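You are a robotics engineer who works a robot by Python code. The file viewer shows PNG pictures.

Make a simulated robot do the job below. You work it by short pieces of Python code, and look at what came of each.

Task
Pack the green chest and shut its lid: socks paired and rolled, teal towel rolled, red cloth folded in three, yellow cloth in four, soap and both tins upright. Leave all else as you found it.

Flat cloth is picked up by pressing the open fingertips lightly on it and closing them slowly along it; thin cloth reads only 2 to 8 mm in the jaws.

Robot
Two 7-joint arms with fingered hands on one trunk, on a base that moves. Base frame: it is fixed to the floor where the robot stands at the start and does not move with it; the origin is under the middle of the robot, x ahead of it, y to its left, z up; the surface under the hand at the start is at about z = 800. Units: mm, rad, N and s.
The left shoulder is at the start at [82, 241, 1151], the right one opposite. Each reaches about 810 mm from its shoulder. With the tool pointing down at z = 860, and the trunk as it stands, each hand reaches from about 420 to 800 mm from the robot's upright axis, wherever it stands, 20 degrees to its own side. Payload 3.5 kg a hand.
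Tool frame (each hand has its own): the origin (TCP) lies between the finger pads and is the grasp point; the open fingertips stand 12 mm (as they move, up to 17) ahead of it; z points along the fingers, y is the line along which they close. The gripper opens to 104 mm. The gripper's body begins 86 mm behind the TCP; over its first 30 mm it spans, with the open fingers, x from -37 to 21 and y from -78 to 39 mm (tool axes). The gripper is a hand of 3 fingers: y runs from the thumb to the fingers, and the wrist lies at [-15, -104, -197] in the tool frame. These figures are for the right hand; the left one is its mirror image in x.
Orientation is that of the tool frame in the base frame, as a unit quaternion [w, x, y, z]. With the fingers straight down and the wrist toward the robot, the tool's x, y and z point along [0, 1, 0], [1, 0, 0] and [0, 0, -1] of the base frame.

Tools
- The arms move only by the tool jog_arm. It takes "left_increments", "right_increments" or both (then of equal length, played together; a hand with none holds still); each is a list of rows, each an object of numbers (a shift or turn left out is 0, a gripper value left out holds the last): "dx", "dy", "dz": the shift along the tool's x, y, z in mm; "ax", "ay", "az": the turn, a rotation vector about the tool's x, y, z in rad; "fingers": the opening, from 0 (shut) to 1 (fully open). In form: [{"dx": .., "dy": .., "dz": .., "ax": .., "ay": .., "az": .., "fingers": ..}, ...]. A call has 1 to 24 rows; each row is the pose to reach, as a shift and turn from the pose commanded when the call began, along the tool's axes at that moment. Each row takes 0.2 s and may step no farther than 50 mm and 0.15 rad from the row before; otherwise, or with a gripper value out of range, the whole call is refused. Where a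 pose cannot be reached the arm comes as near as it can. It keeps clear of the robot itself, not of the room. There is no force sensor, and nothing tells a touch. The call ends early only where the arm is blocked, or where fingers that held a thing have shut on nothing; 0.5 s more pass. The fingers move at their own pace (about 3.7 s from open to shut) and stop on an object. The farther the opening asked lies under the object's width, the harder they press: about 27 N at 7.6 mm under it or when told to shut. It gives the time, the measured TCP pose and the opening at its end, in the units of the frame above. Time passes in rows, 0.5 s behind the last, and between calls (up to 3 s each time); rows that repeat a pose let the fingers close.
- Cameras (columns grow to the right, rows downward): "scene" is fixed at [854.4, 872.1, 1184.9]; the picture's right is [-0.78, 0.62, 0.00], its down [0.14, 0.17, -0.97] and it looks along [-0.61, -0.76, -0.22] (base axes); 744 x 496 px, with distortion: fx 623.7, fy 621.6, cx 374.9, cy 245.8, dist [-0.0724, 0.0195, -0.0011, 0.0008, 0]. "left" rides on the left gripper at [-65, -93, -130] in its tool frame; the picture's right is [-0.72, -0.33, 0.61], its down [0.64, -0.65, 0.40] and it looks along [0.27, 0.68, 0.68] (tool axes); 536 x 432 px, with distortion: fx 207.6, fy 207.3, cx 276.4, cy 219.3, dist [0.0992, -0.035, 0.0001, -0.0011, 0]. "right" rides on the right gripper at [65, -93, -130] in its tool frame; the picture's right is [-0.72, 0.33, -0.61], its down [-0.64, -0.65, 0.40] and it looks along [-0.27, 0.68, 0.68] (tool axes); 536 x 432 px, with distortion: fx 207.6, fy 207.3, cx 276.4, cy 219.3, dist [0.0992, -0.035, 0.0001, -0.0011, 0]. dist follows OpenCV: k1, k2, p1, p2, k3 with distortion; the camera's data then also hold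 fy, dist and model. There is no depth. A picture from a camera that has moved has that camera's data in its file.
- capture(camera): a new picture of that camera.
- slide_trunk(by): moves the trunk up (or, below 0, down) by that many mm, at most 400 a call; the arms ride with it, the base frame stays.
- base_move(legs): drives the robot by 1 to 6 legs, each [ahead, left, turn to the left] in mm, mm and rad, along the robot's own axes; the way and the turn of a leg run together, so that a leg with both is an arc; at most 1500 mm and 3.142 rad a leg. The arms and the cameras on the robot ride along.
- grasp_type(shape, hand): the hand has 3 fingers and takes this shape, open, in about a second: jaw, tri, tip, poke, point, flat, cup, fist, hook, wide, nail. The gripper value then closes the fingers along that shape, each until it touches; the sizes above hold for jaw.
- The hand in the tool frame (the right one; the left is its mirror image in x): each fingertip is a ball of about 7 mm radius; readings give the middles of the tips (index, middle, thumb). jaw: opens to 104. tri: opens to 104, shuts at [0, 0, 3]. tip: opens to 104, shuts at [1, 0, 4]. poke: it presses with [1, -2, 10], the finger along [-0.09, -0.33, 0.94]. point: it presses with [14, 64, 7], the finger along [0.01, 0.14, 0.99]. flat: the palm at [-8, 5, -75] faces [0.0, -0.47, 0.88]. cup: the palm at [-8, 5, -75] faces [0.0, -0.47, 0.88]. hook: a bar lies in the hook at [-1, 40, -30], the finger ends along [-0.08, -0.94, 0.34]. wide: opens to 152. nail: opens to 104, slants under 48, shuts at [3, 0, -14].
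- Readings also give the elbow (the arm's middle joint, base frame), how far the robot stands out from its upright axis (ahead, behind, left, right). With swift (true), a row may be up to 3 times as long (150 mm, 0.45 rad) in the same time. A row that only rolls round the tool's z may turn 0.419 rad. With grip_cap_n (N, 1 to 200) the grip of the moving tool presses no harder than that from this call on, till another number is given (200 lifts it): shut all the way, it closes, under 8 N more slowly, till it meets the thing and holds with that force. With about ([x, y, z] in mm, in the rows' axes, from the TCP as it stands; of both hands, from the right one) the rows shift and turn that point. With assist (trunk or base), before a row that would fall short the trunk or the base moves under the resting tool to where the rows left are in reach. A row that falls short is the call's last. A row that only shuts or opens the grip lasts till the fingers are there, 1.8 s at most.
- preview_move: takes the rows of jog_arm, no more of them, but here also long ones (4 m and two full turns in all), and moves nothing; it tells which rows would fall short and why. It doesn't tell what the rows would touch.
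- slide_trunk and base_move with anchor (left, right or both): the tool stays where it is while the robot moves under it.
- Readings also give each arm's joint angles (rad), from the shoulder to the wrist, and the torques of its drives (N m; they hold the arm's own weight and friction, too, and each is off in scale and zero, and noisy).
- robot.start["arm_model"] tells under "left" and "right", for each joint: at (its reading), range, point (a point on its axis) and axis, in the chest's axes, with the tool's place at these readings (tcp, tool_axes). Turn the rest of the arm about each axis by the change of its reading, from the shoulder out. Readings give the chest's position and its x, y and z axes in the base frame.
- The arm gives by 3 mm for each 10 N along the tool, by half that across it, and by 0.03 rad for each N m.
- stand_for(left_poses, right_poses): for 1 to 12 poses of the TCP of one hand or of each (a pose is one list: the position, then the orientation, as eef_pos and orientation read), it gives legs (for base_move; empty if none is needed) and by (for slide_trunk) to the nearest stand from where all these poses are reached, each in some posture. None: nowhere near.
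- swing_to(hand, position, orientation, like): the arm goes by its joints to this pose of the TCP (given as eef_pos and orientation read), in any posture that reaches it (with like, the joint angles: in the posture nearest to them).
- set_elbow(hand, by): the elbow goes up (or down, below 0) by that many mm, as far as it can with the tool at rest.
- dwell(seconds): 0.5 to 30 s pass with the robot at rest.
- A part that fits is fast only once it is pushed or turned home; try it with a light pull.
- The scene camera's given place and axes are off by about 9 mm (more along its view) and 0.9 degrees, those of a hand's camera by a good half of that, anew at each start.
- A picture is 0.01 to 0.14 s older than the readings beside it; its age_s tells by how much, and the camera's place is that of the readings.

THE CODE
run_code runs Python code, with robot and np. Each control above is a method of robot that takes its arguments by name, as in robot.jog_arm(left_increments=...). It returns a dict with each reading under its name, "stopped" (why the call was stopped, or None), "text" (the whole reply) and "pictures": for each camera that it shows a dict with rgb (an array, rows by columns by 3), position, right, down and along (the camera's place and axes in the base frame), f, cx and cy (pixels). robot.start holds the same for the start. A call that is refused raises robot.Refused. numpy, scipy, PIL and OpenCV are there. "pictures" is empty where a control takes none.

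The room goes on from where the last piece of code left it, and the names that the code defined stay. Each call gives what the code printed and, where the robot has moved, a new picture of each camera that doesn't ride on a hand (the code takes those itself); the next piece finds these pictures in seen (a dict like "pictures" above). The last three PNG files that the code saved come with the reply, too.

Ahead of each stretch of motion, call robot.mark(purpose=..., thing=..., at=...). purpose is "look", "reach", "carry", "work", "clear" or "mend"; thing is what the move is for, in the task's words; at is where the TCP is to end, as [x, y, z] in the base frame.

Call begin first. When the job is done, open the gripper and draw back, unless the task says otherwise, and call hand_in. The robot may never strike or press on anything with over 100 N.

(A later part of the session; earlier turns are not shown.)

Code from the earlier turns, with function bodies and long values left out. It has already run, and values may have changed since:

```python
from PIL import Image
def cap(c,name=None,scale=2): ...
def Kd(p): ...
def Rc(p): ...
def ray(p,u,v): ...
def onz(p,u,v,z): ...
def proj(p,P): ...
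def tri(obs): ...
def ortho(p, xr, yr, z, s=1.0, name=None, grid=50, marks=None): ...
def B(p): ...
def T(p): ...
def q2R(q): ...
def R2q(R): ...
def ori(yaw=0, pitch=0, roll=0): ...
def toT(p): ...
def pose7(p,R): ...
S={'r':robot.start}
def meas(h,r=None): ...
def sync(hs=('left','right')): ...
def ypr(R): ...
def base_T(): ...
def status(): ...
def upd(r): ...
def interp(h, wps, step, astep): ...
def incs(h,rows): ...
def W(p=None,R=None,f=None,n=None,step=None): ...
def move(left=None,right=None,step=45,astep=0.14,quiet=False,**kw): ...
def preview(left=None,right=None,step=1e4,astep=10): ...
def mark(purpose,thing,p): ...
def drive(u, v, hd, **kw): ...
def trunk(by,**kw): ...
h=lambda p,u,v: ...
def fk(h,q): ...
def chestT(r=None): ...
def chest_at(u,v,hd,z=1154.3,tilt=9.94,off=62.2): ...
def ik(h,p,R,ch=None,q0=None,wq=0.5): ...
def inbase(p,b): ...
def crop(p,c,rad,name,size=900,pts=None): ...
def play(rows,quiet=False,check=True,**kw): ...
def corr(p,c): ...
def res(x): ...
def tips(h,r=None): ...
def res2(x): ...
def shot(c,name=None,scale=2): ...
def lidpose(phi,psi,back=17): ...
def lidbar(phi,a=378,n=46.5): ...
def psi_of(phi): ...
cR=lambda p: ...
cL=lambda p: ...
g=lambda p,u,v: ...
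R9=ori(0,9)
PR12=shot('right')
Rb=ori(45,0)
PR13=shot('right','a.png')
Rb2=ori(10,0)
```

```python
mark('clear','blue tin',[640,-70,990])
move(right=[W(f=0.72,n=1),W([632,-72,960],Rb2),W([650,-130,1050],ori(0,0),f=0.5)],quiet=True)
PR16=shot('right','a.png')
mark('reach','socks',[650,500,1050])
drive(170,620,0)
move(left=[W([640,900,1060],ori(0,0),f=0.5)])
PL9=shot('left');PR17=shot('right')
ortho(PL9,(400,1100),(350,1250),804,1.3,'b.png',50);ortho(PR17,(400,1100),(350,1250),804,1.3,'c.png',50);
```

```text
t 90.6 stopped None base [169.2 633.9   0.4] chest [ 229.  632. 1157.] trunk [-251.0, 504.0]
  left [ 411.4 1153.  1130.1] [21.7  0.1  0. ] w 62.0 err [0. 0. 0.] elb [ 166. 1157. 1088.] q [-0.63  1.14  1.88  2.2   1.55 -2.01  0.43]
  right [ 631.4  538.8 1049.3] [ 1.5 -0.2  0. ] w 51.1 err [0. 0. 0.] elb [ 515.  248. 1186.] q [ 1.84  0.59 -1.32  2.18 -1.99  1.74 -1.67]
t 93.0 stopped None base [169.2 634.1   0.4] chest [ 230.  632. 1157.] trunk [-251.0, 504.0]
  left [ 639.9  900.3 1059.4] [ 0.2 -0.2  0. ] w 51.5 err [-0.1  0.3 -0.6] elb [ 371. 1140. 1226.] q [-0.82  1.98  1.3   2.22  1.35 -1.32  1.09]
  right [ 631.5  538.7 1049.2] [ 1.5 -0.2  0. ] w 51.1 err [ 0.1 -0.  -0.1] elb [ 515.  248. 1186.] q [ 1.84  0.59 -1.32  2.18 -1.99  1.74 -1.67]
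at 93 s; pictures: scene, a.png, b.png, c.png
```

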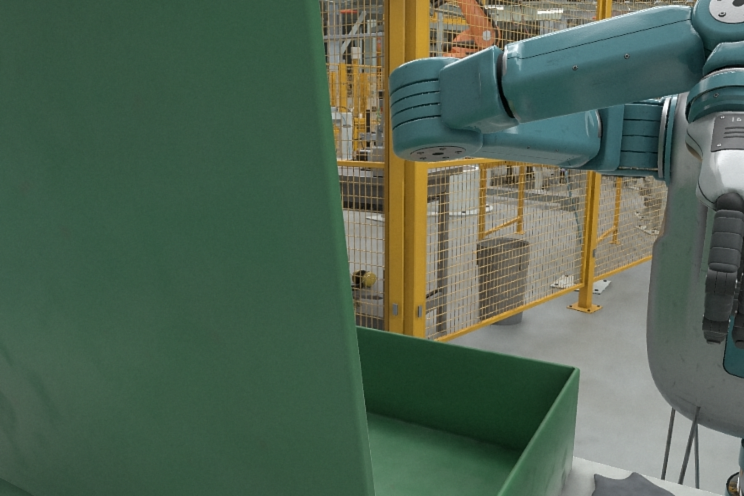

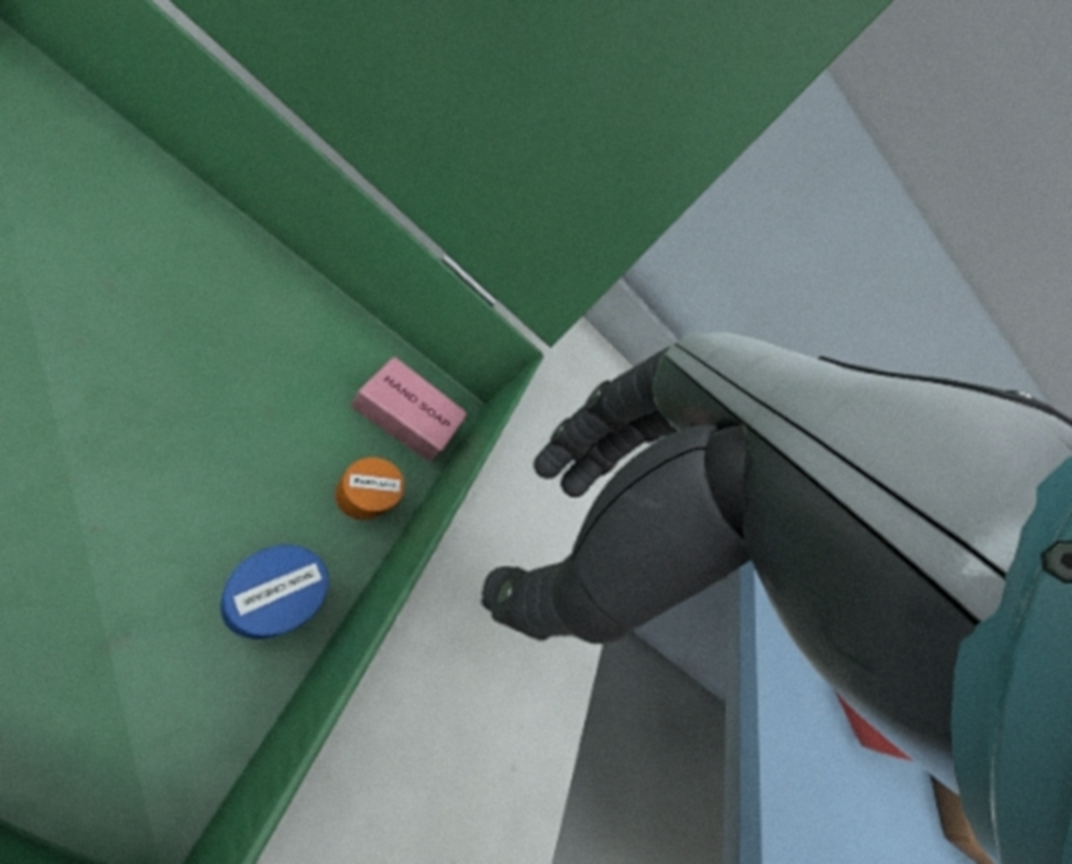

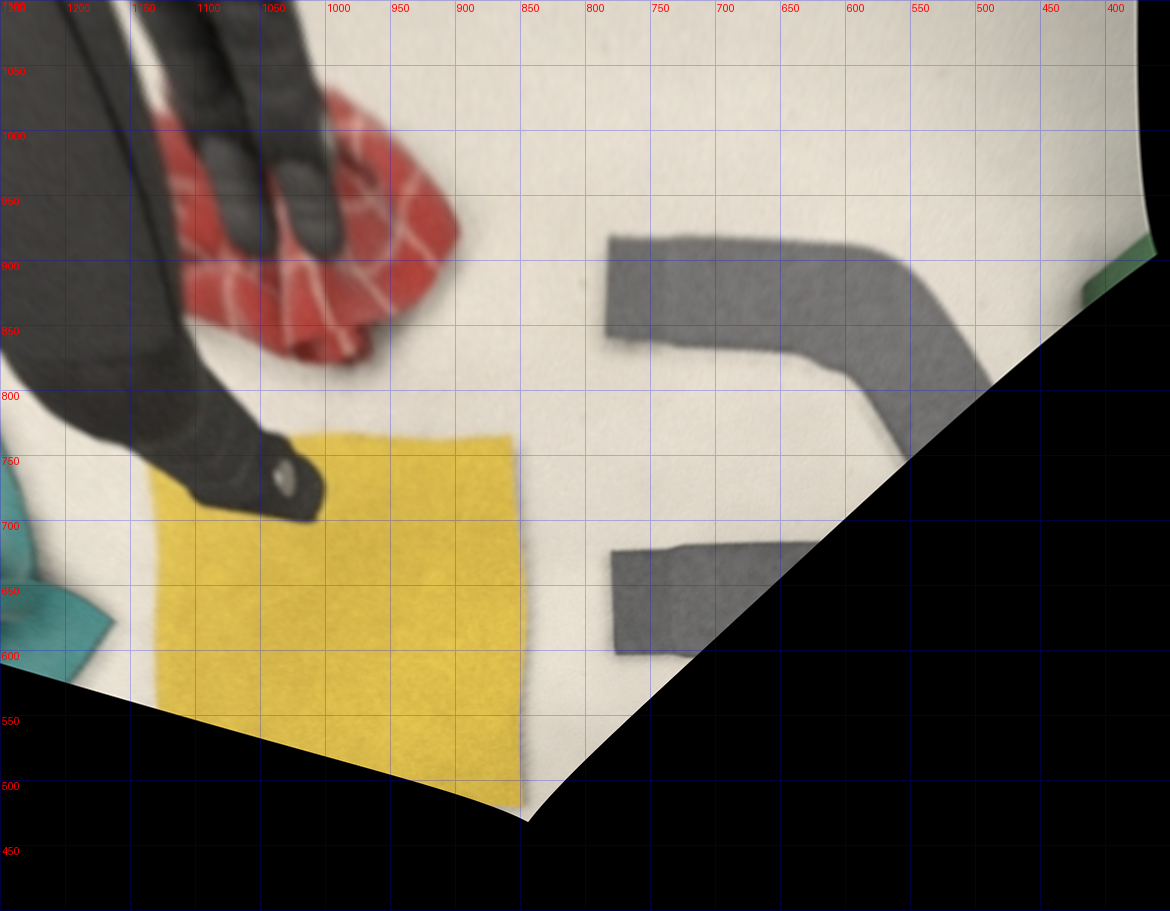

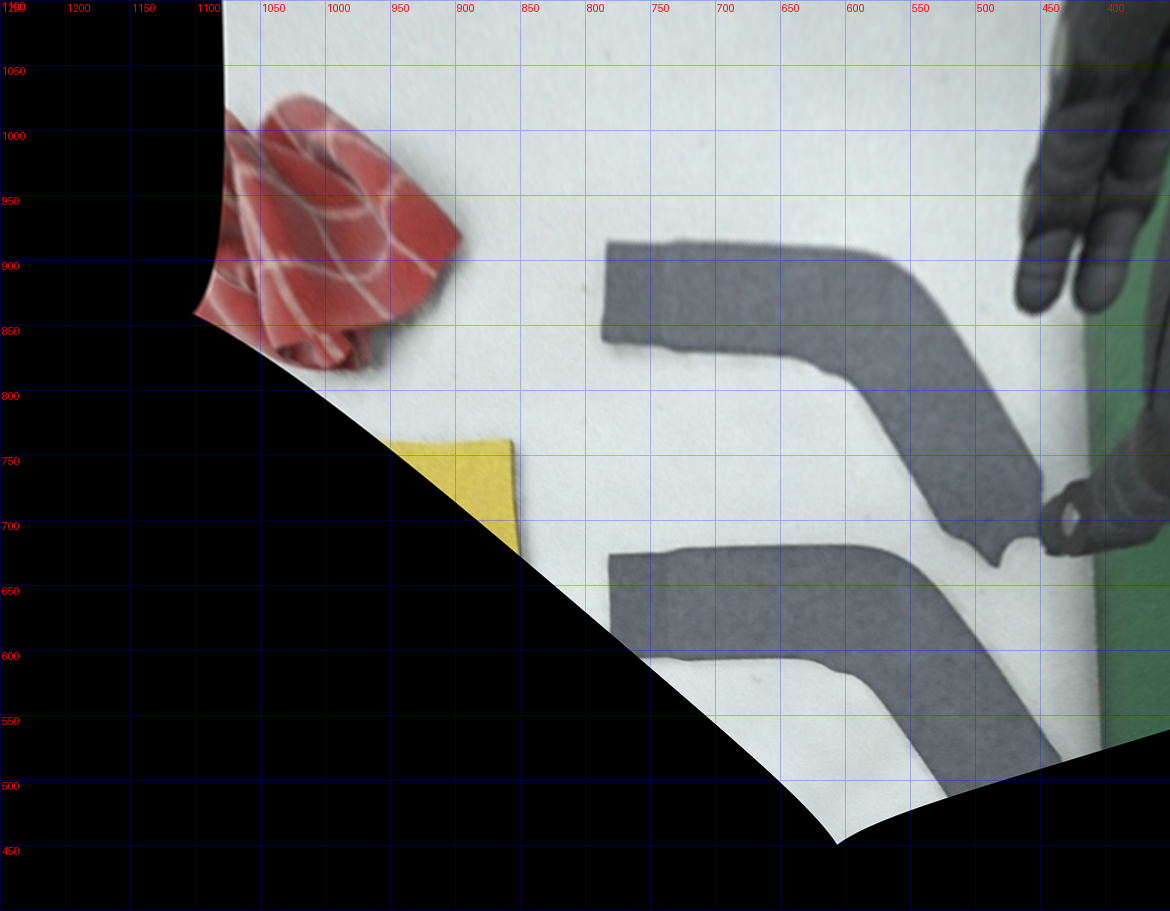

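```python
mark('reach','far sock',[702,489,814])
drive(125,634,-13,anchor='both')
RLs=ori(-2,0);RRs=ori(-45,0)
pl_=np.array([875,757.]);pr_=np.array([703,491.])
move(left=[W([850,770,900],RLs,f=0.36,n=7),W([*pl_,840],RLs,n=2),W([*pl_,820],RLs,n=1),W([*pl_,814],RLs,n=1)],
     right=[W([695,495,900],RRs,f=0.36,n=7),W([*pr_,840],RRs,n=2),W([*pr_,820],RRs,n=1),W([*pr_,814],RRs,n=1)])
print(tips('left').round(1),tips('right').round(1),S['r']['left_joint torques'],S['r']['right_joint torques'])
PL10=shot('left');PR18=shot('right')
crop(PL10,(280,260),70,'a.png');crop(PR18,(260,265),70,'b.png')
```

```text
t 95.5 stopped None base [125.  632.2 -12.7] chest [ 184.  618. 1157.] trunk [-251.0, 504.0]
  left [ 640.   900.6 1059.1] [-0.1  0.1 -0.1] w 51.5 err [0. 0. 0.] elb [ 369. 1129. 1180.] q [-0.7   1.66  1.24  2.24  1.31 -1.45  0.97]
  right [ 631.2  539.6 1049. ] [ 1.3 -0.   0. ] w 51.1 err [0. 0. 0.] elb [ 428.  267. 1188.] q [ 1.84  0.25 -1.38  1.76 -2.05  1.56 -1.92]
PREVIEW (N=11,k=1): left hand would fall short: row 8, 9, 10, 11 (row 8: joint 1, 2 at its end (1 is at the shoulder); short by 16.0 mm and 0.0 rad; another posture of the arm reaches the last pose; with assist the robot looks for a place from which the rows are in reach)
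left fingertips at the last pose, as now bent (base frame): [[600.0, 1013.0, 810.0], [595.0, 1029.0, 810.0], [535.0, 998.0, 811.0]]
right fingertips at the last pose, as now bent (base frame): [[528.0, 691.0, 810.0], [520.0, 676.0, 810.0], [464.0, 714.0, 811.0]]
Traceback (most recent call last):
  File "code38", line 6, in <module>
    move(left=[W([850,770,900],RLs,f=0.36,n=7),W([*pl_,840],RLs,n=2),W([*pl_,820],RLs,n=1),W([*pl_,814],RLs,n=1)],
    ~~~~^^^^^^^^^^^^^^^^^^^^^^^^^^^^^^^^^^^^^^^^^^^^^^^^^^^^^^^^^^^^^^^^^^^^^^^^^^^^^^^^^^^^^^^^^^^^^^^^^^^^^^^^^^
  File "code4", line 69, in move
    return play(rows,quiet,**kw)
  File "code17", line 12, in play
    print('PREVIEW (N=%d,k=%d):'%(N,k),t);raise RuntimeError('would fall short')
                                          ^^^^^^^^^^^^^^^^^^^^^^^^^^^^^^^^^^^^^^
RuntimeError: would fall short
at 95 s; pictures: scene
```

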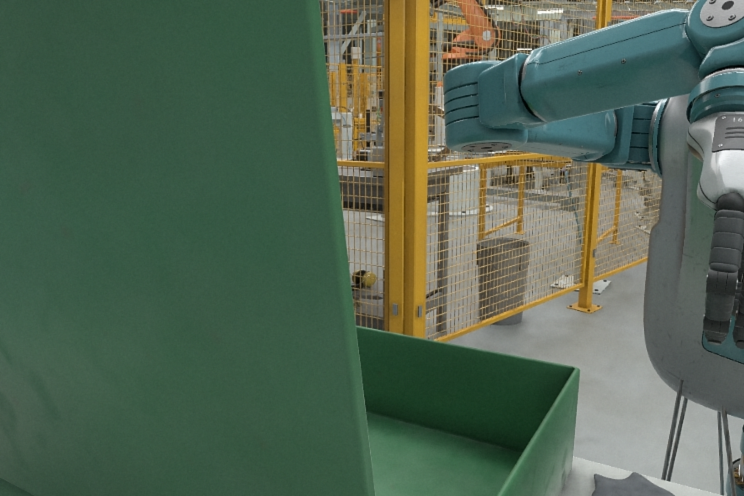

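```python
def swing(h,p,R,like):
    q,e,pts=ik(h,p,R,None,like);q0=np.array(S['r'][h+'_joint angles']);c,C=chestT()
    print('goal',q.round(2),round(e,1),'path',[(C@fk(h,q0+(q-q0)*t)[0]+c).round().tolist() for t in(.25,.5,.75)])
    P=pose7(p,R)
    r=upd(robot.swing_to(hand=h,position=P[:3],orientation=P[3:],like=[float(x) for x in q]));sync([h]);status()
swing('left',[850,765,920],RLs,[1.6,0.5,-1.4,1.2,2.0,-1.3,2.0])
```

```text
goal [ 1.81  0.71 -1.81  1.31  1.13 -0.98  0.99] 0.0 path [[672.0, 967.0, 990.0], [715.0, 902.0, 901.0], [765.0, 782.0, 866.0]]
t 100.5 stopped None base [125.  632.2 -12.7] chest [ 184.  618. 1156.] trunk [-251.0, 504.0]
  left [850.1 765.  920.2] [-2.   0.1  0.1] w 51.5 err [0. 0. 0.] elb [ 537.  965. 1153.] q [ 1.76  0.72 -1.73  1.32  1.1  -1.01  0.97]
  right [ 631.   539.  1049.2] [ 1.3  0.2 -0. ] w 51.1 err [-0.2 -0.6  0.2] elb [ 427.  266. 1189.] q [ 1.85  0.25 -1.38  1.76 -2.04  1.56 -1.92]
at 100 s; pictures: scene
```

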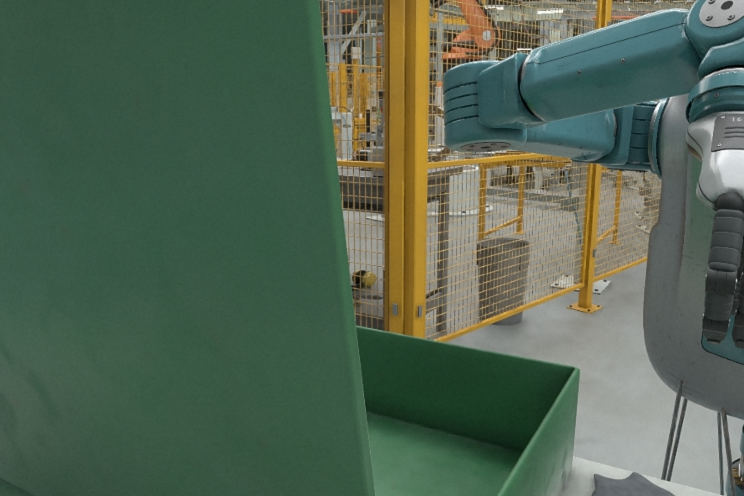

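```python
move(left=[W([865,760,880],RLs,f=0.36,n=5),W([*pl_,840],RLs,n=2),W([*pl_,820],RLs,n=1),W([*pl_,814],RLs,n=1)],
     right=[W([695,495,900],RRs,f=0.36,n=6),W([*pr_,840],RRs,n=2),W([*pr_,820],RRs,n=1),W([*pr_,814],RRs,n=1)])
print(tips('left').round(1),tips('right').round(1),S['r']['left_joint torques'],S['r']['right_joint torques'])
PL10=shot('left');PR18=shot('right')
crop(PL10,(280,260),70,'a.png');crop(PR18,(260,265),70,'b.png')
```

```text
t 102.9 stopped None base [125.  632.2 -12.7] chest [ 184.  618. 1156.] trunk [-251.0, 504.0]
  left [874.7 756.7 814. ] [-2.  -0.1 -0.1] w 36.3 err [-0.3 -0.3 -0. ] elb [ 546.  918. 1098.] q [ 1.56  0.55 -1.75  0.99  1.06 -0.78  0.93]
  right [703.5 490.8 814.3] [-44.9  -0.    0.2] w 38.2 err [ 0.5 -0.2  0.3] elb [ 439.  348. 1072.] q [ 1.48 -0.02 -1.68  1.13 -2.41  1.51 -1.31]
[[899.1 749.5 810. ]
 [902.  766.9 809.3]
 [847.7 758.7 811. ]] [[725.  477.6 810.5]
 [714.1 464.8 810.9]
 [684.6 510.7 811.1]] [14.19, 1.35, 4.85, 0.73, -0.28, 0.41, 0.05] [15.29, -1.17, 4.29, 0.52, -0.71, 0.27, 0.15]
at 103 s; pictures: scene, a.png, b.png
```

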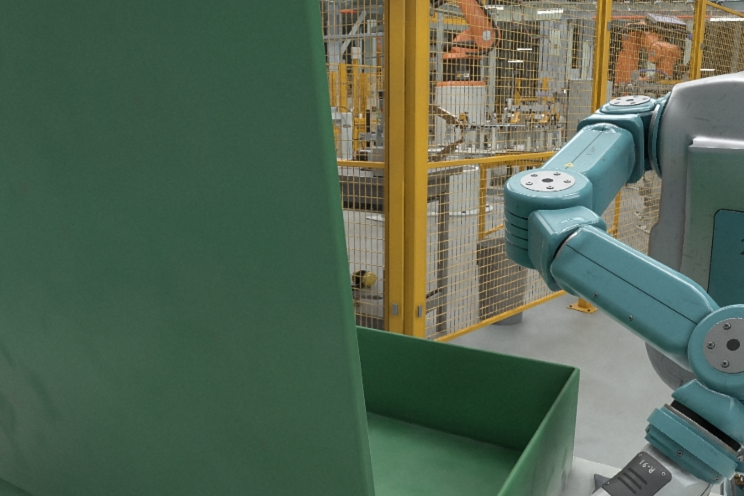

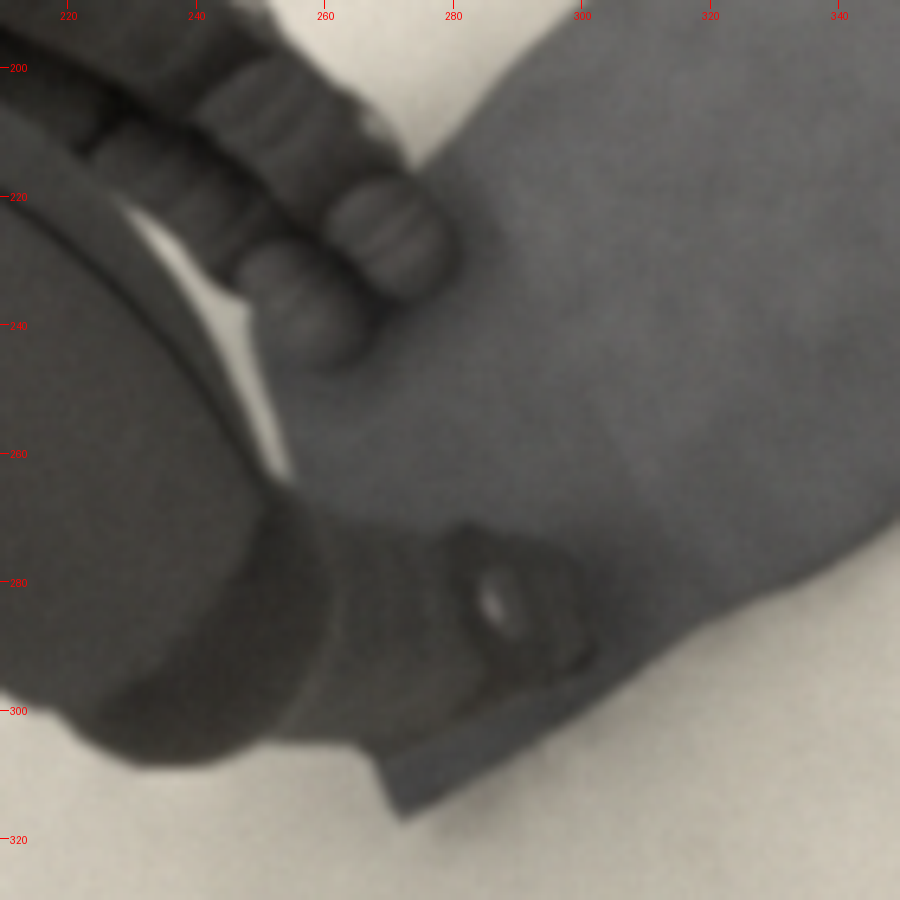

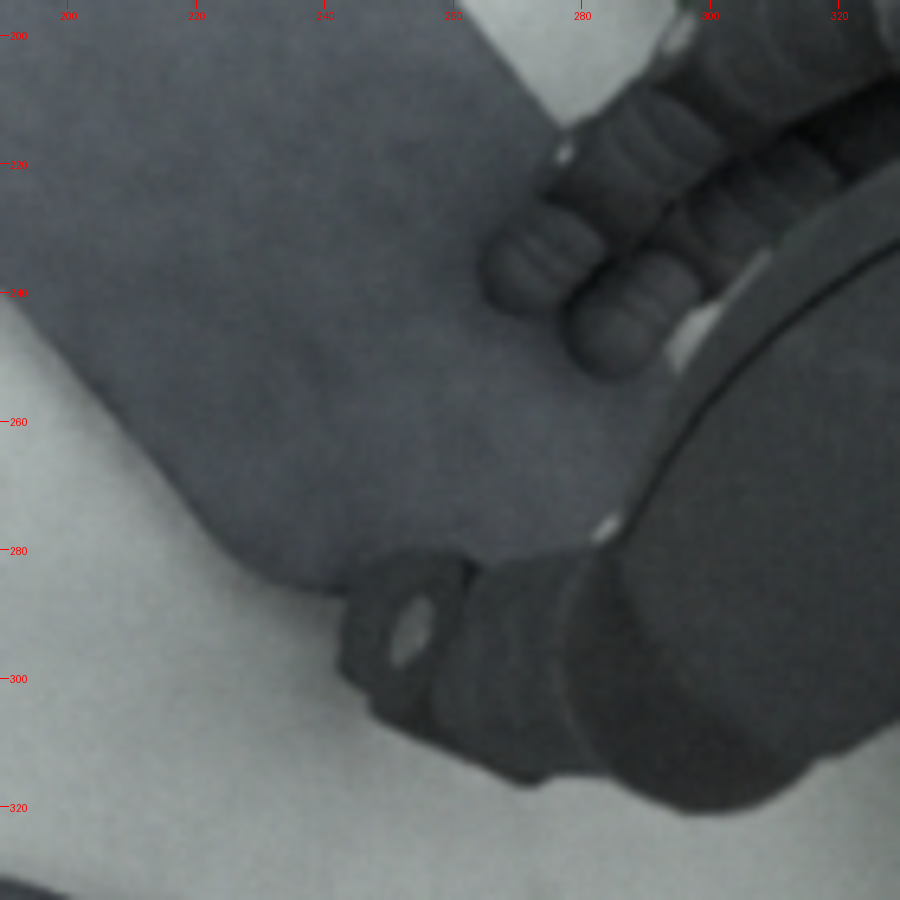

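```python
move(left=[W([*pl_,811],RLs,n=1)],right=[W([*pr_,811],RRs,n=1)])
print(tips('left').round(1),tips('right').round(1),S['r']['left_joint torques'],S['r']['right_joint torques'])
```

```text
t 103.3 stopped None base [125.  632.2 -12.7] chest [ 183.  618. 1157.] trunk [-251.0, 504.0]
  left [874.9 756.7 813.1] [-2.   0.1  0.1] w 36.3 err [-0.1 -0.3  2.1] elb [ 546.  917. 1097.] q [ 1.55  0.55 -1.75  0.98  1.05 -0.78  0.93]
  right [703.5 490.7 813.1] [-44.9   0.1   0.2] w 38.2 err [ 0.5 -0.3  2.1] elb [ 439.  348. 1071.] q [ 1.48 -0.02 -1.68  1.13 -2.41  1.51 -1.31]
[[899.3 749.4 809.1]
 [900.8 767.4 809.5]
 [847.9 758.6 810.1]] [[725.  477.5 809.4]
 [714.1 464.7 809.7]
 [684.5 510.6 809.8]] [12.62, 0.37, 4.53, 0.27, -0.12, 0.28, 0.06] [13.54, -1.95, 3.61, -0.08, -0.4, 0.14, 0.11]
at 103 s; pictures: scene
```

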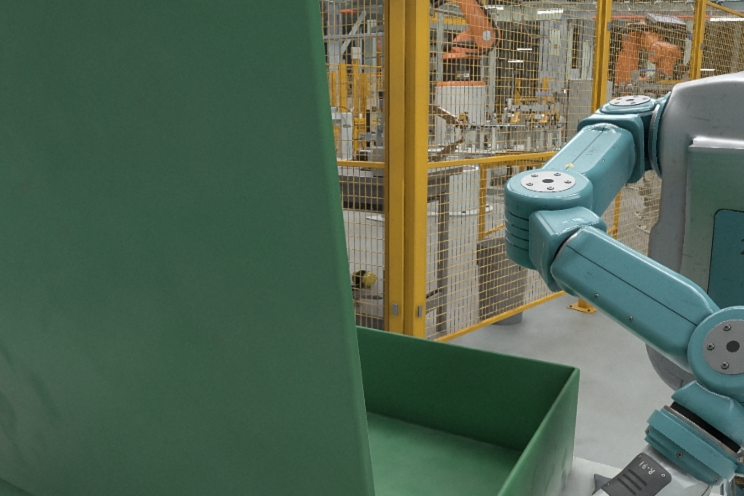

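```python
move(left=[W(f=0,n=1)],right=[W(f=0,n=1)],grip_cap_n=15)
print(S['r']['left_fingertips'],S['r']['right_fingertips'])
PL10=shot('left');PR18=shot('right')
crop(PL10,(300,240),110,'a.png');crop(PR18,(240,245),110,'b.png')
```

```text
t 106.1 stopped None base [125.  632.2 -12.7] chest [ 183.  618. 1156.] trunk [-251.0, 504.0]
  left [874.9 756.8 813.4] [-2. -0.  0.] w 0.0 err [-0.1 -0.2  2.4] elb [ 546.  917. 1097.] q [ 1.55  0.55 -1.75  0.98  1.06 -0.78  0.93]
  right [703.3 491.3 812.6] [-44.9   0.    0.3] w 0.0 err [0.3 0.3 1.6] elb [ 439.  348. 1071.] q [ 1.48 -0.02 -1.68  1.13 -2.41  1.51 -1.31]
[[-6.6, 0.8, 3.2], [10.3, 2.9, 2.6], [2.4, -8.3, 4.1]] [[1.9, 2.6, 4.4], [-11.5, 1.8, 3.8], [-3.2, -9.9, 2.1]]
at 106 s; pictures: scene, a.png, b.png
```

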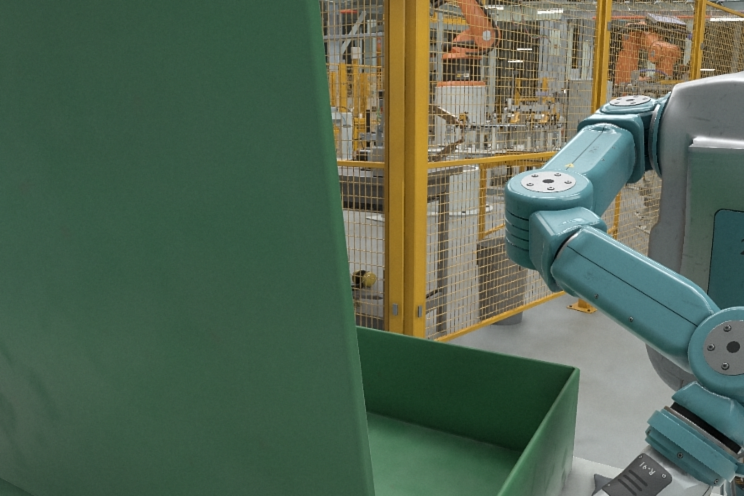

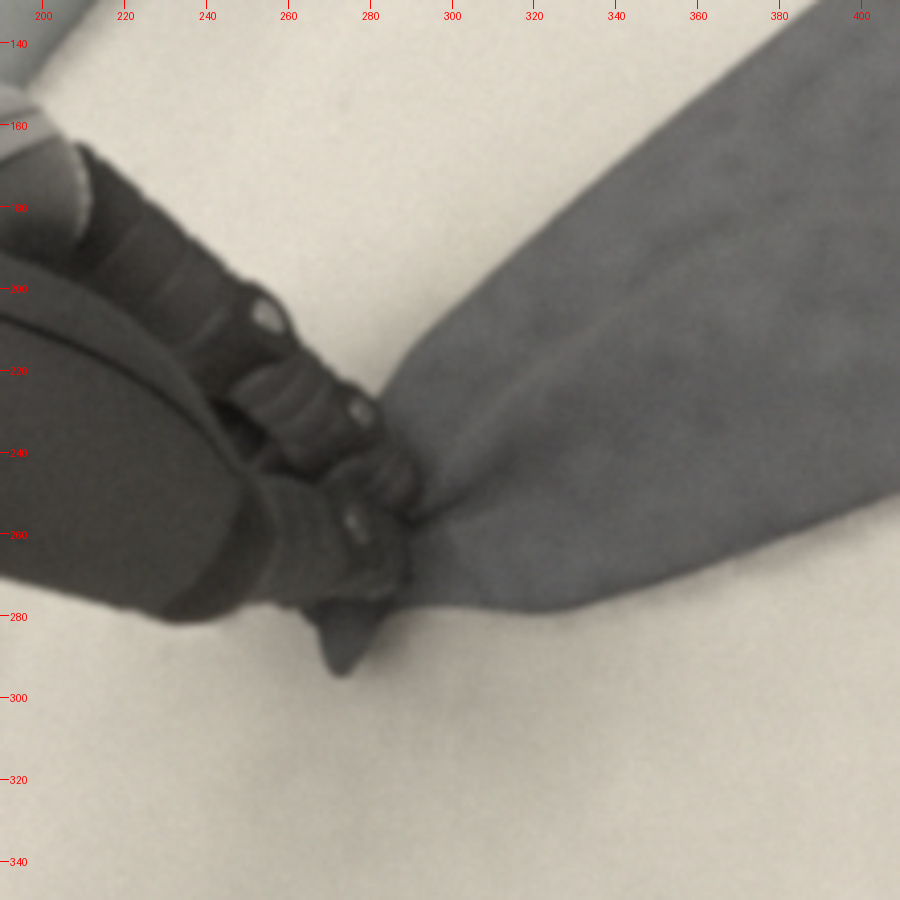

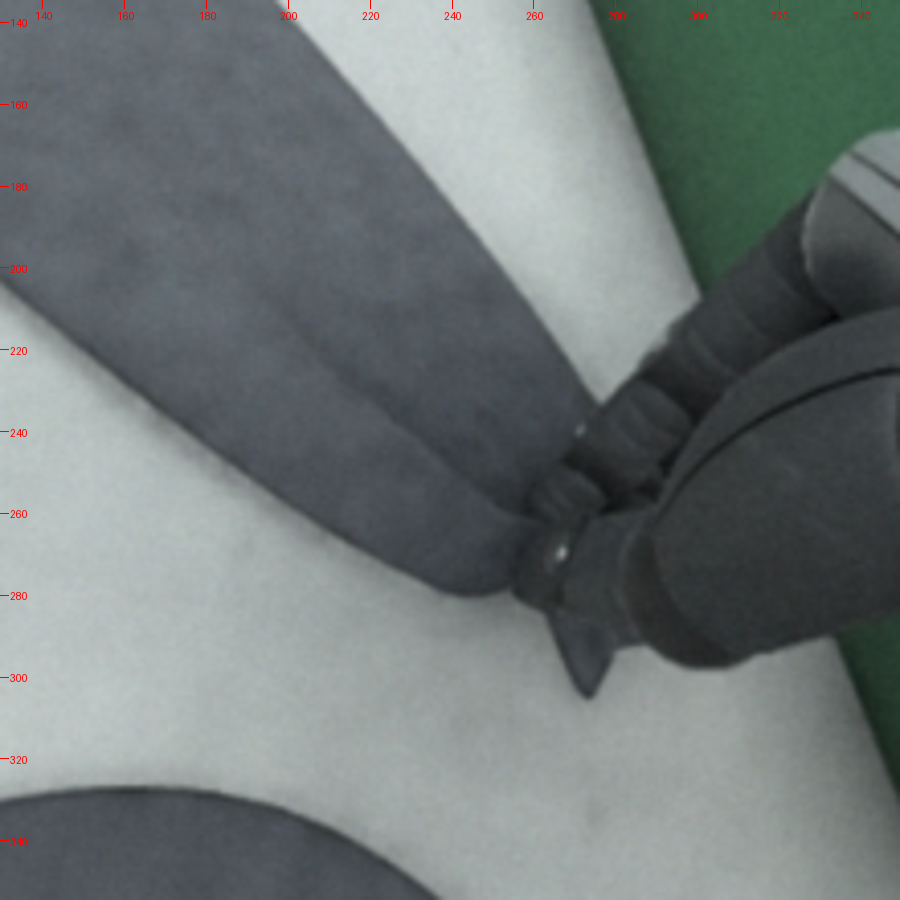

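```python
tl=np.array([636.4,751]);tr=np.array([483,474.]);RL2=ori(2,0);RR2=ori(-41,0)
mark('carry','far sock',[*tr,817])
def both(d,z,fr=1.0):
    return W([*(tl+[d,0]),z],RL2),W([*(tr+[d,0]),z],RR2)
move(left=[W([870,757,835],RLs,n=2),W([830,756,890],RLs,n=3),W([*(tl+[110,0]),915],RL2,n=3)],
     right=[W([698,491,835],RRs,n=2),W([662,488,890],RRs,n=3),W([*(tr+[110,3]),915],RR2,n=3)])
PL10=shot('left','a.png');PR18=shot('right','b.png')
```

```text
t 108.3 stopped None base [125.  632.2 -12.7] chest [ 184.  618. 1156.] trunk [-251.0, 504.0]
  left [746.6 751.  915.2] [ 2.   0.2 -0. ] w 0.0 err [ 0.2 -0.   0.2] elb [ 514. 1009. 1154.] q [ 1.77  0.88 -1.74  1.85  0.9  -1.25  1.39]
  right [593.1 475.9 914.7] [-40.9   0.2  -0.1] w 0.0 err [ 0.1 -1.1 -0.3] elb [ 430.  266. 1149.] q [ 1.74  0.25 -1.71  1.88 -2.17  1.78 -1.04]
at 109 s; pictures: scene, a.png, b.png
```

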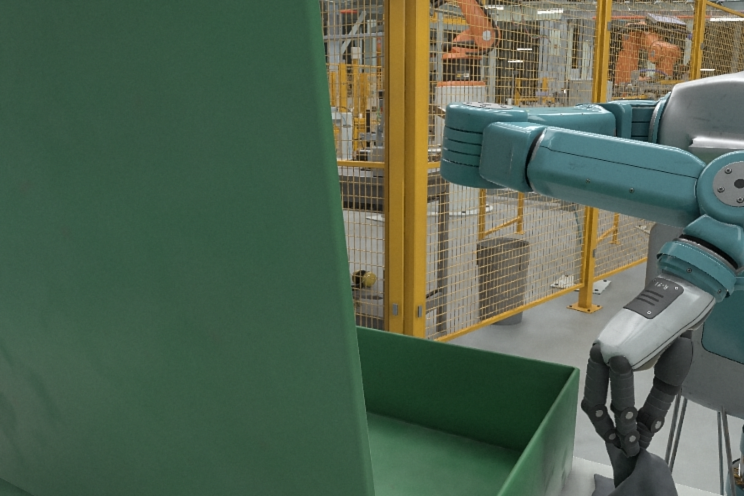

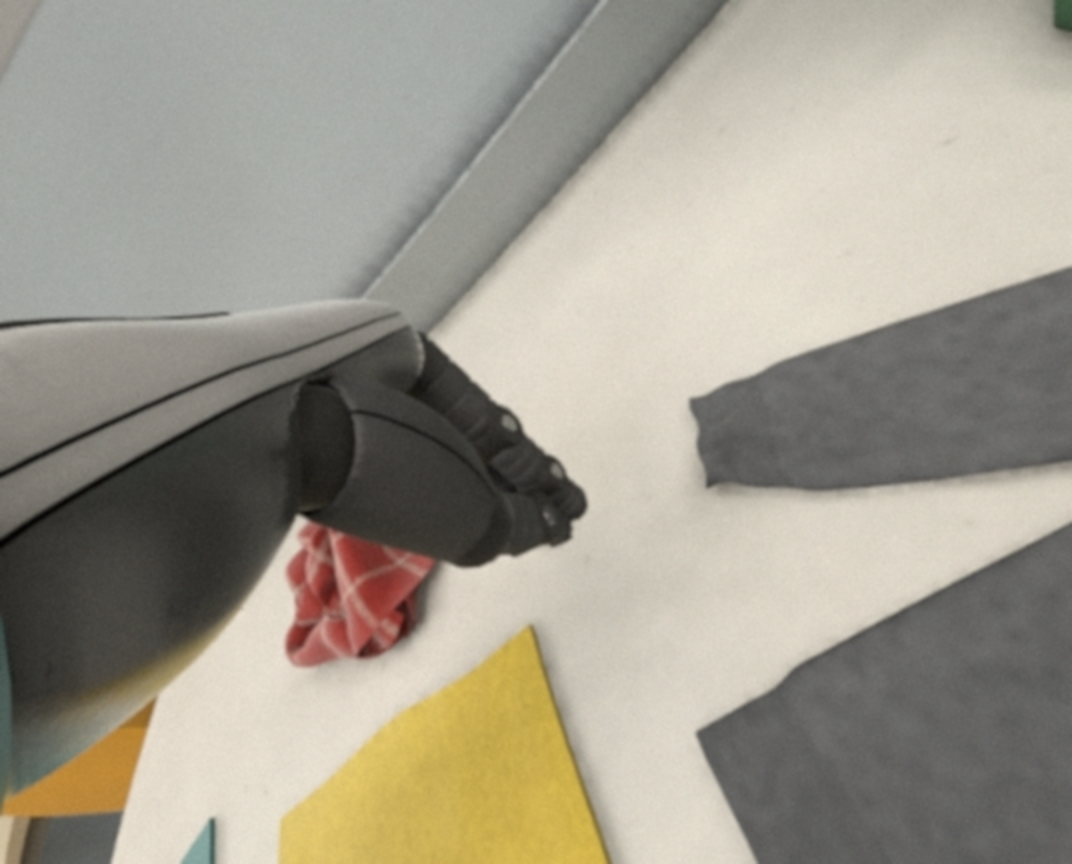

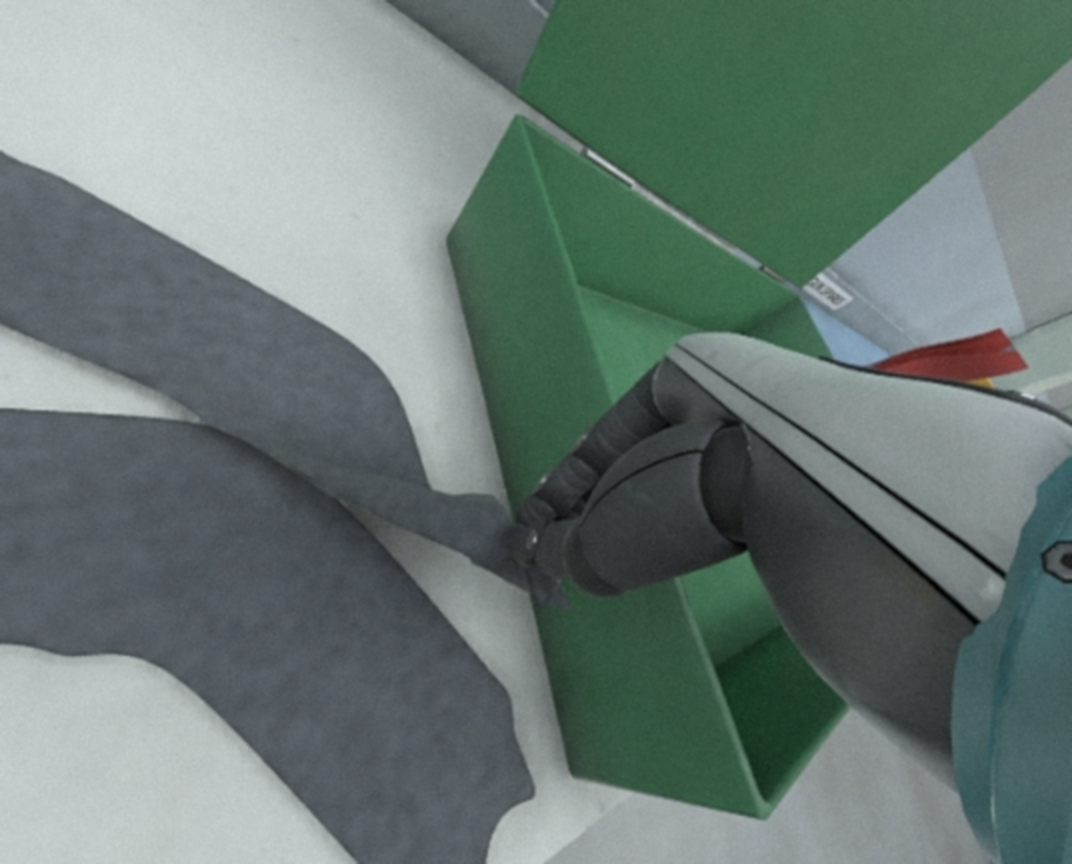

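```python
ortho(PL10,(400,1000),(380,950),802,1.8,'a.png',50);ortho(PR18,(400,1000),(380,950),802,1.8,'b.png',50);
print(S['r']['left_fingertips'],S['r']['right_fingertips'])
```

```text
[[-6.6, -1.7, 2.9], [13.0, 4.7, 4.1], [3.5, -4.7, 1.5]] [[1.9, 2.6, 4.4], [-11.5, 1.8, 3.8], [-1.6, -8.8, 2.5]]
at 109 s; pictures: a.png, b.png
```

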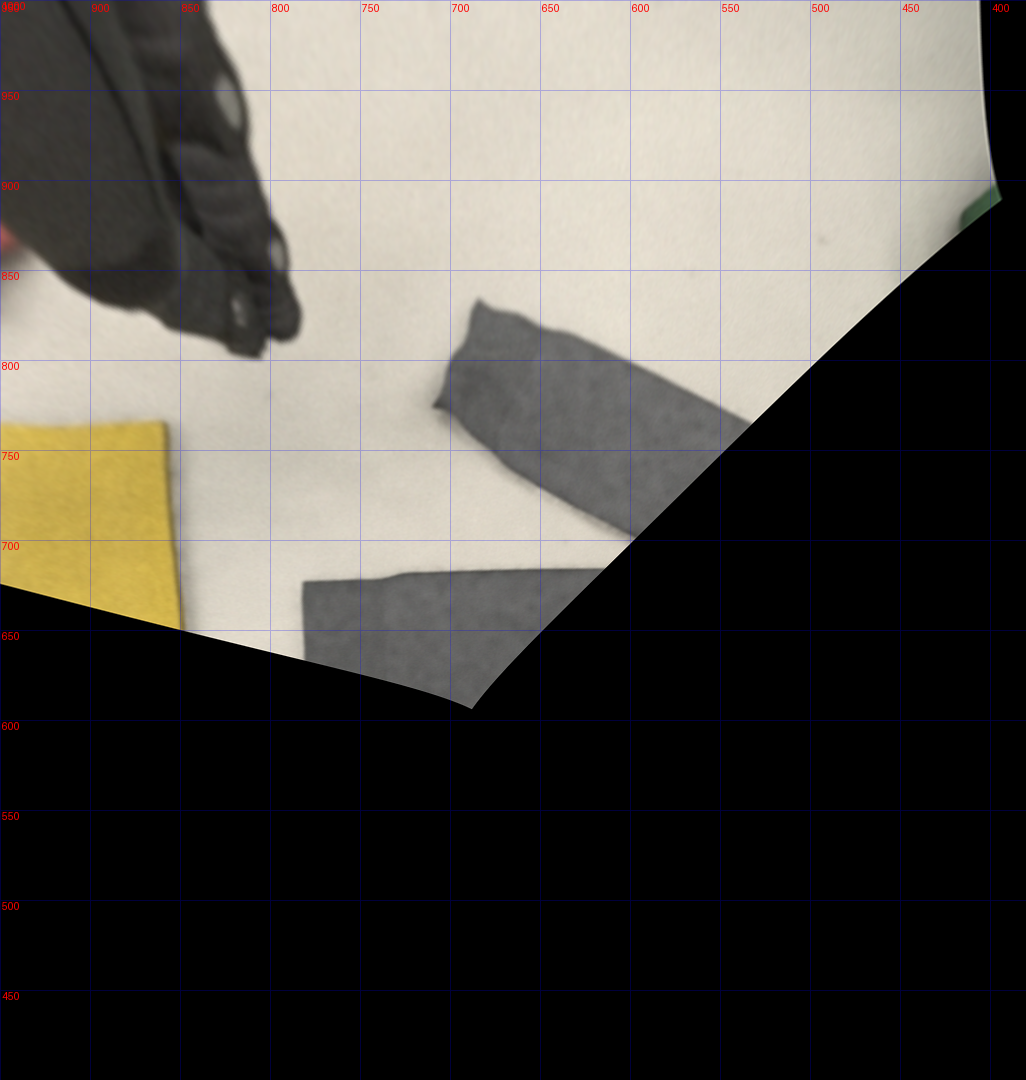

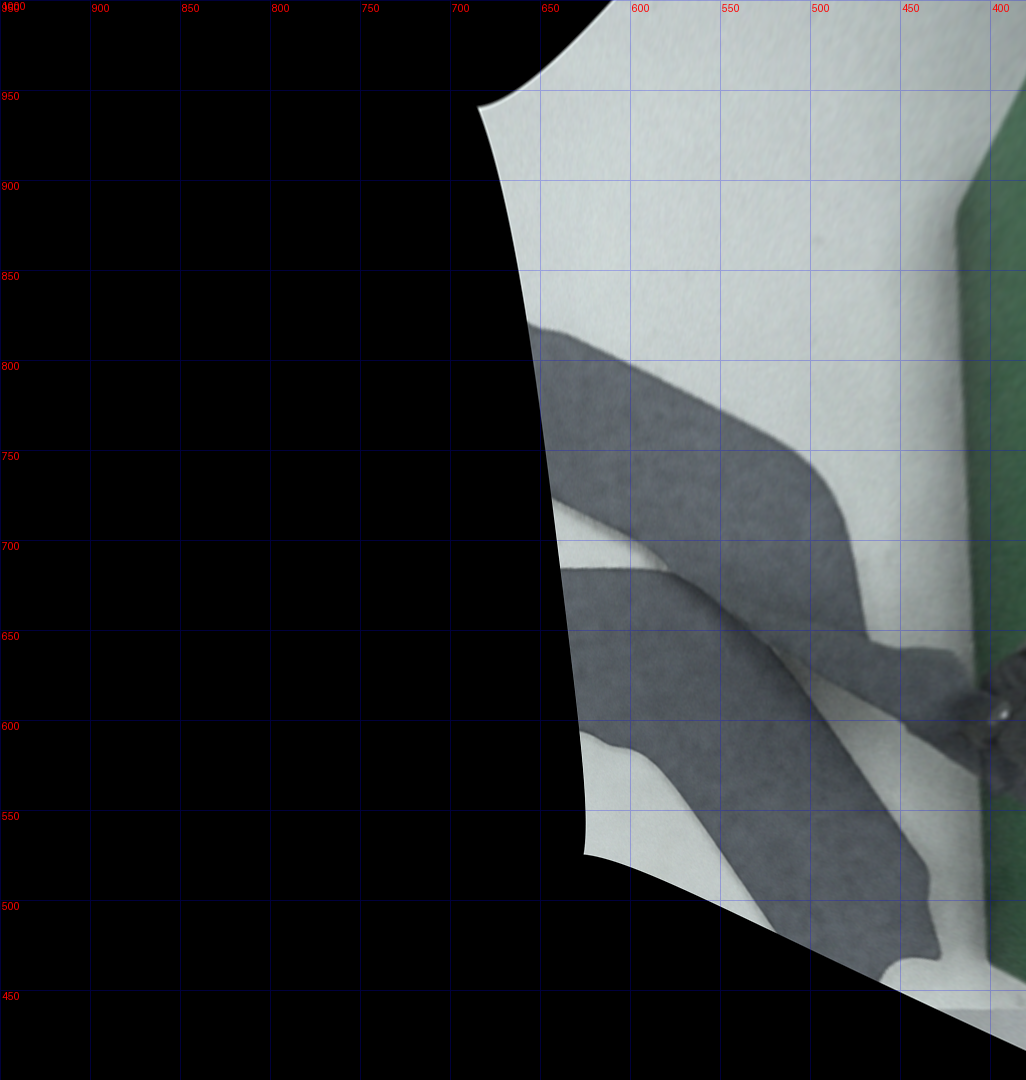

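```python
mark('mend','far sock',[789,666,811])
RL3=ori(-25,0);pl_=np.array([789,666.])
move(left=[W([770,700,880],ori(-14,0),f=0.5,n=3),W([*pl_,835],RL3,n=2),W([*pl_,817],RL3,n=1),W([*pl_,811],RL3,n=1),W(f=0,n=1)],grip_cap_n=25)
print(S['r']['left_fingertips'])
PL10=shot('left');crop(PL10,(300,240),90,'a.png')
move(left=[W([*pl_,822],RL3,n=1),W([*(pl_+[-3,0]),845],RL3,n=2)])
PL11=shot('left');crop(PL11,(300,240),90,'b.png');print(S['r']['left_fingertips'])
```

```text
t 113.9 stopped None base [125.  632.2 -12.7] chest [ 183.  618. 1156.] trunk [-251.0, 504.0]
  left [788.7 665.8 813.2] [-25.1   0.   -0.2] w 0.0 err [-0.3 -0.2  2.2] elb [ 543.  935. 1103.] q [ 1.58  0.61 -1.79  1.39  0.97 -0.75  0.9 ]
  right [592.8 476.3 915.1] [-40.9   0.1  -0.1] w 0.0 err [-0.2 -0.7  0.1] elb [ 430.  266. 1149.] q [ 1.74  0.25 -1.71  1.88 -2.16  1.78 -1.05]
[[-7.5, 4.8, 4.9], [12.0, -0.2, 2.7], [-1.7, -8.9, 4.1]]
t 115.3 stopped None base [125.  632.2 -12.7] chest [ 183.  618. 1157.] trunk [-251.0, 504.0]
  left [786.1 665.7 845.1] [-25.   -0.1  -0.2] w 0.0 err [ 0.1 -0.3  0.1] elb [ 542.  943. 1122.] q [ 1.64  0.64 -1.79  1.45  1.02 -0.8   0.89]
  right [593.2 476.1 914.7] [-40.9   0.1  -0.2] w 0.0 err [ 0.2 -0.9 -0.3] elb [ 430.  267. 1150.] q [ 1.74  0.25 -1.71  1.87 -2.17  1.78 -1.05]
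[[-7.5, 4.8, 4.9], [12.0, -0.2, 2.7], [-1.7, -8.9, 4.1]]
at 115 s; pictures: scene, a.png, b.png
```

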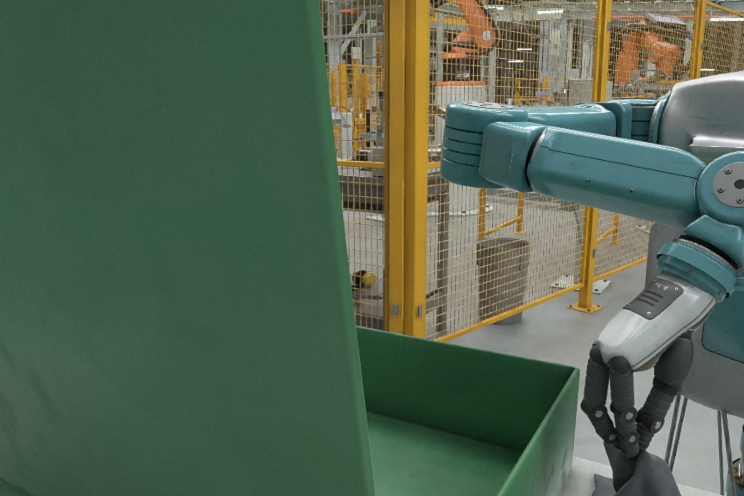

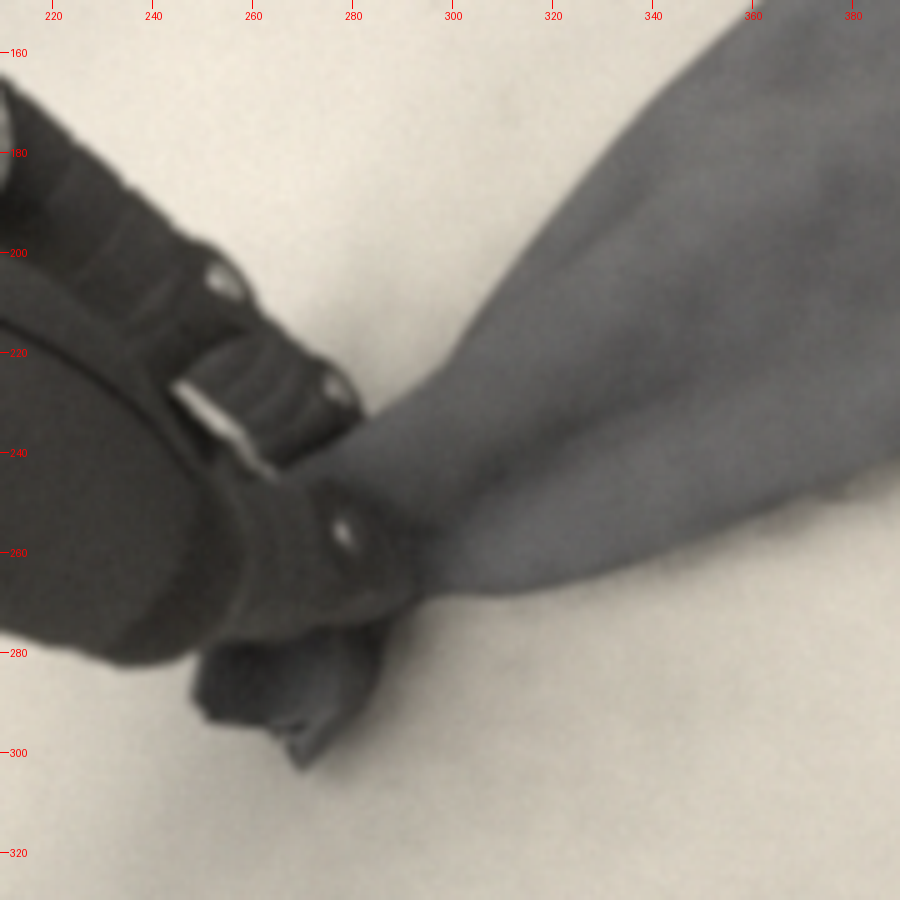

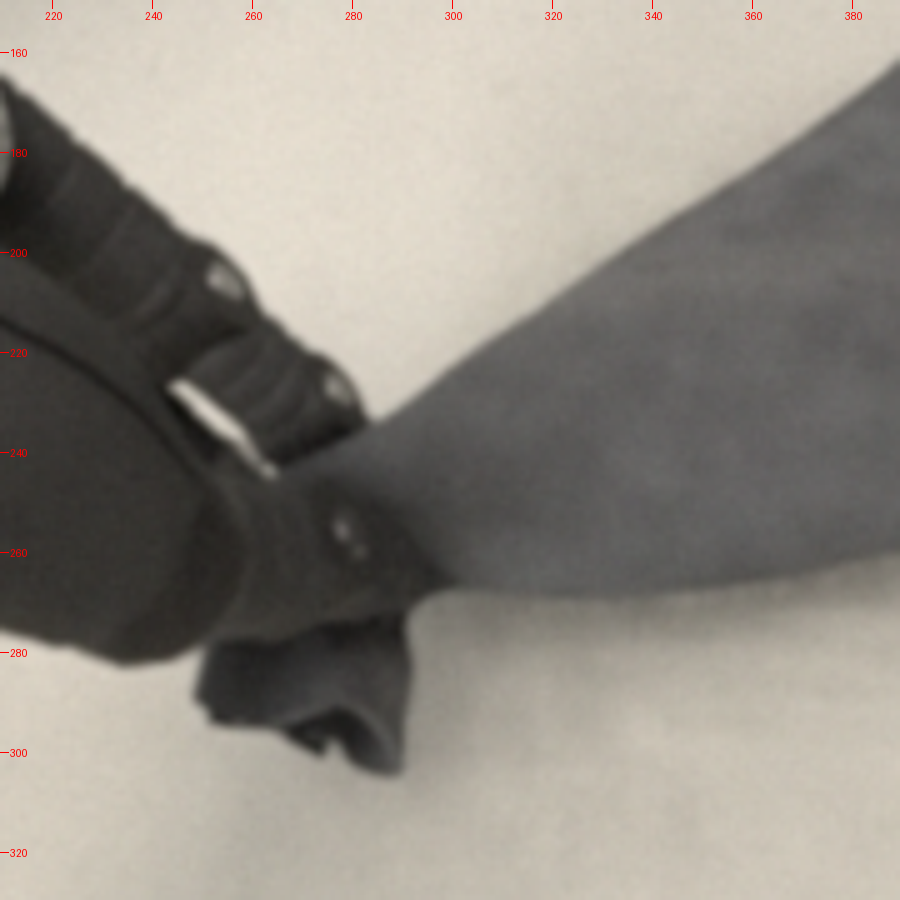

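```python
tl=np.array([636,746.]);tr=np.array([483,475.])
mark('carry','far sock',[*tl,820])
move(left=[W([765,715,895],ori(-10,0),n=3),W([*(tl+[105,0]),915],RL2,n=2),W([*(tl+[70,0]),905],RL2,n=2),W([*(tl+[35,0]),875],RL2,n=2)],
     right=[W([590,477,915],RR2,n=3),W([*(tr+[105,2]),915],RR2,n=2),W([*(tr+[70,0]),905],RR2,n=2),W([*(tr+[35,0]),875],RR2,n=2)])
PL10=shot('left');PR18=shot('right')
NEAR=np.array([[677,781],[684,640],[681,578],[650,535],[515,434],[469,427],[445,461],[480,515],[583,595],[594,640],[596,777]])
ortho(PL10,(400,900),(380,850),802,2,'a.png',50,NEAR);ortho(PR18,(400,900),(380,850),802,2,'b.png',50,NEAR);
```

```text
t 117.7 stopped None base [125.  632.2 -12.7] chest [ 184.  618. 1156.] trunk [-251.0, 504.0]
  left [670.4 746.1 875.7] [ 2.  -0.2  0.1] w 0.0 err [-0.6  0.1  0.7] elb [ 504. 1023. 1139.] q [ 1.71  0.93 -1.82  2.13  0.74 -1.34  1.63]
  right [517.8 474.6 874.8] [-40.9   0.2  -0.1] w 0.0 err [-0.2 -0.4 -0.2] elb [ 431.  269. 1166.] q [ 1.82  0.24 -1.94  2.14 -2.12  1.74 -0.7 ]
Traceback (most recent call last):
  File "code46", line 8, in <module>
    ortho(PL10,(400,900),(380,850),802,2,'a.png',50,NEAR);ortho(PR18,(400,900),(380,850),802,2,'b.png',50,NEAR);
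    ~~~~~^^^^^^^^^^^^^^^^^^^^^^^^^^^^^^^^^^^^^^^^^^^^^^^^
  File "code2", line 42, in ortho
    for m in (marks or []):
              ^^^^^^^^^^^
ValueError: The truth value of an array with more than one element is ambiguous. Use a.any() or a.all()
at 118 s; pictures: scene
```

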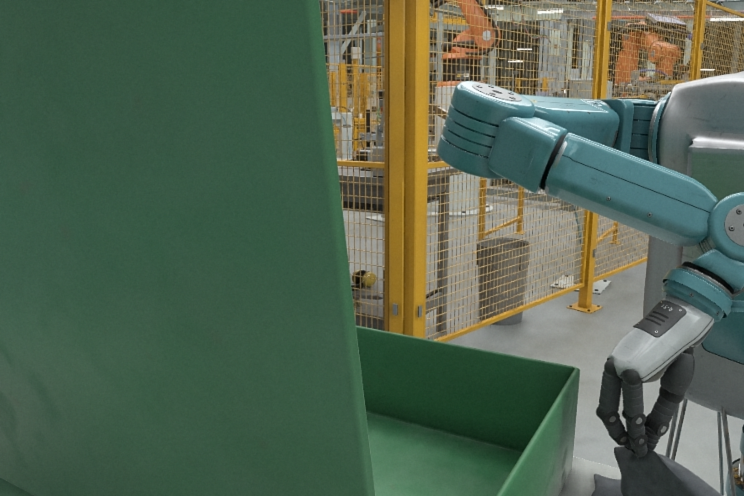

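```python
NEAR=NEAR.tolist()
ortho(PL10,(400,900),(380,850),802,2,'a.png',50,NEAR);ortho(PR18,(400,900),(380,850),802,2,'b.png',50,NEAR);
Image.fromarray(PR18['rgb']).resize((1072,864),Image.LANCZOS).save('c.png')
```

```text
at 118 s; pictures: a.png, b.png, c.png
```

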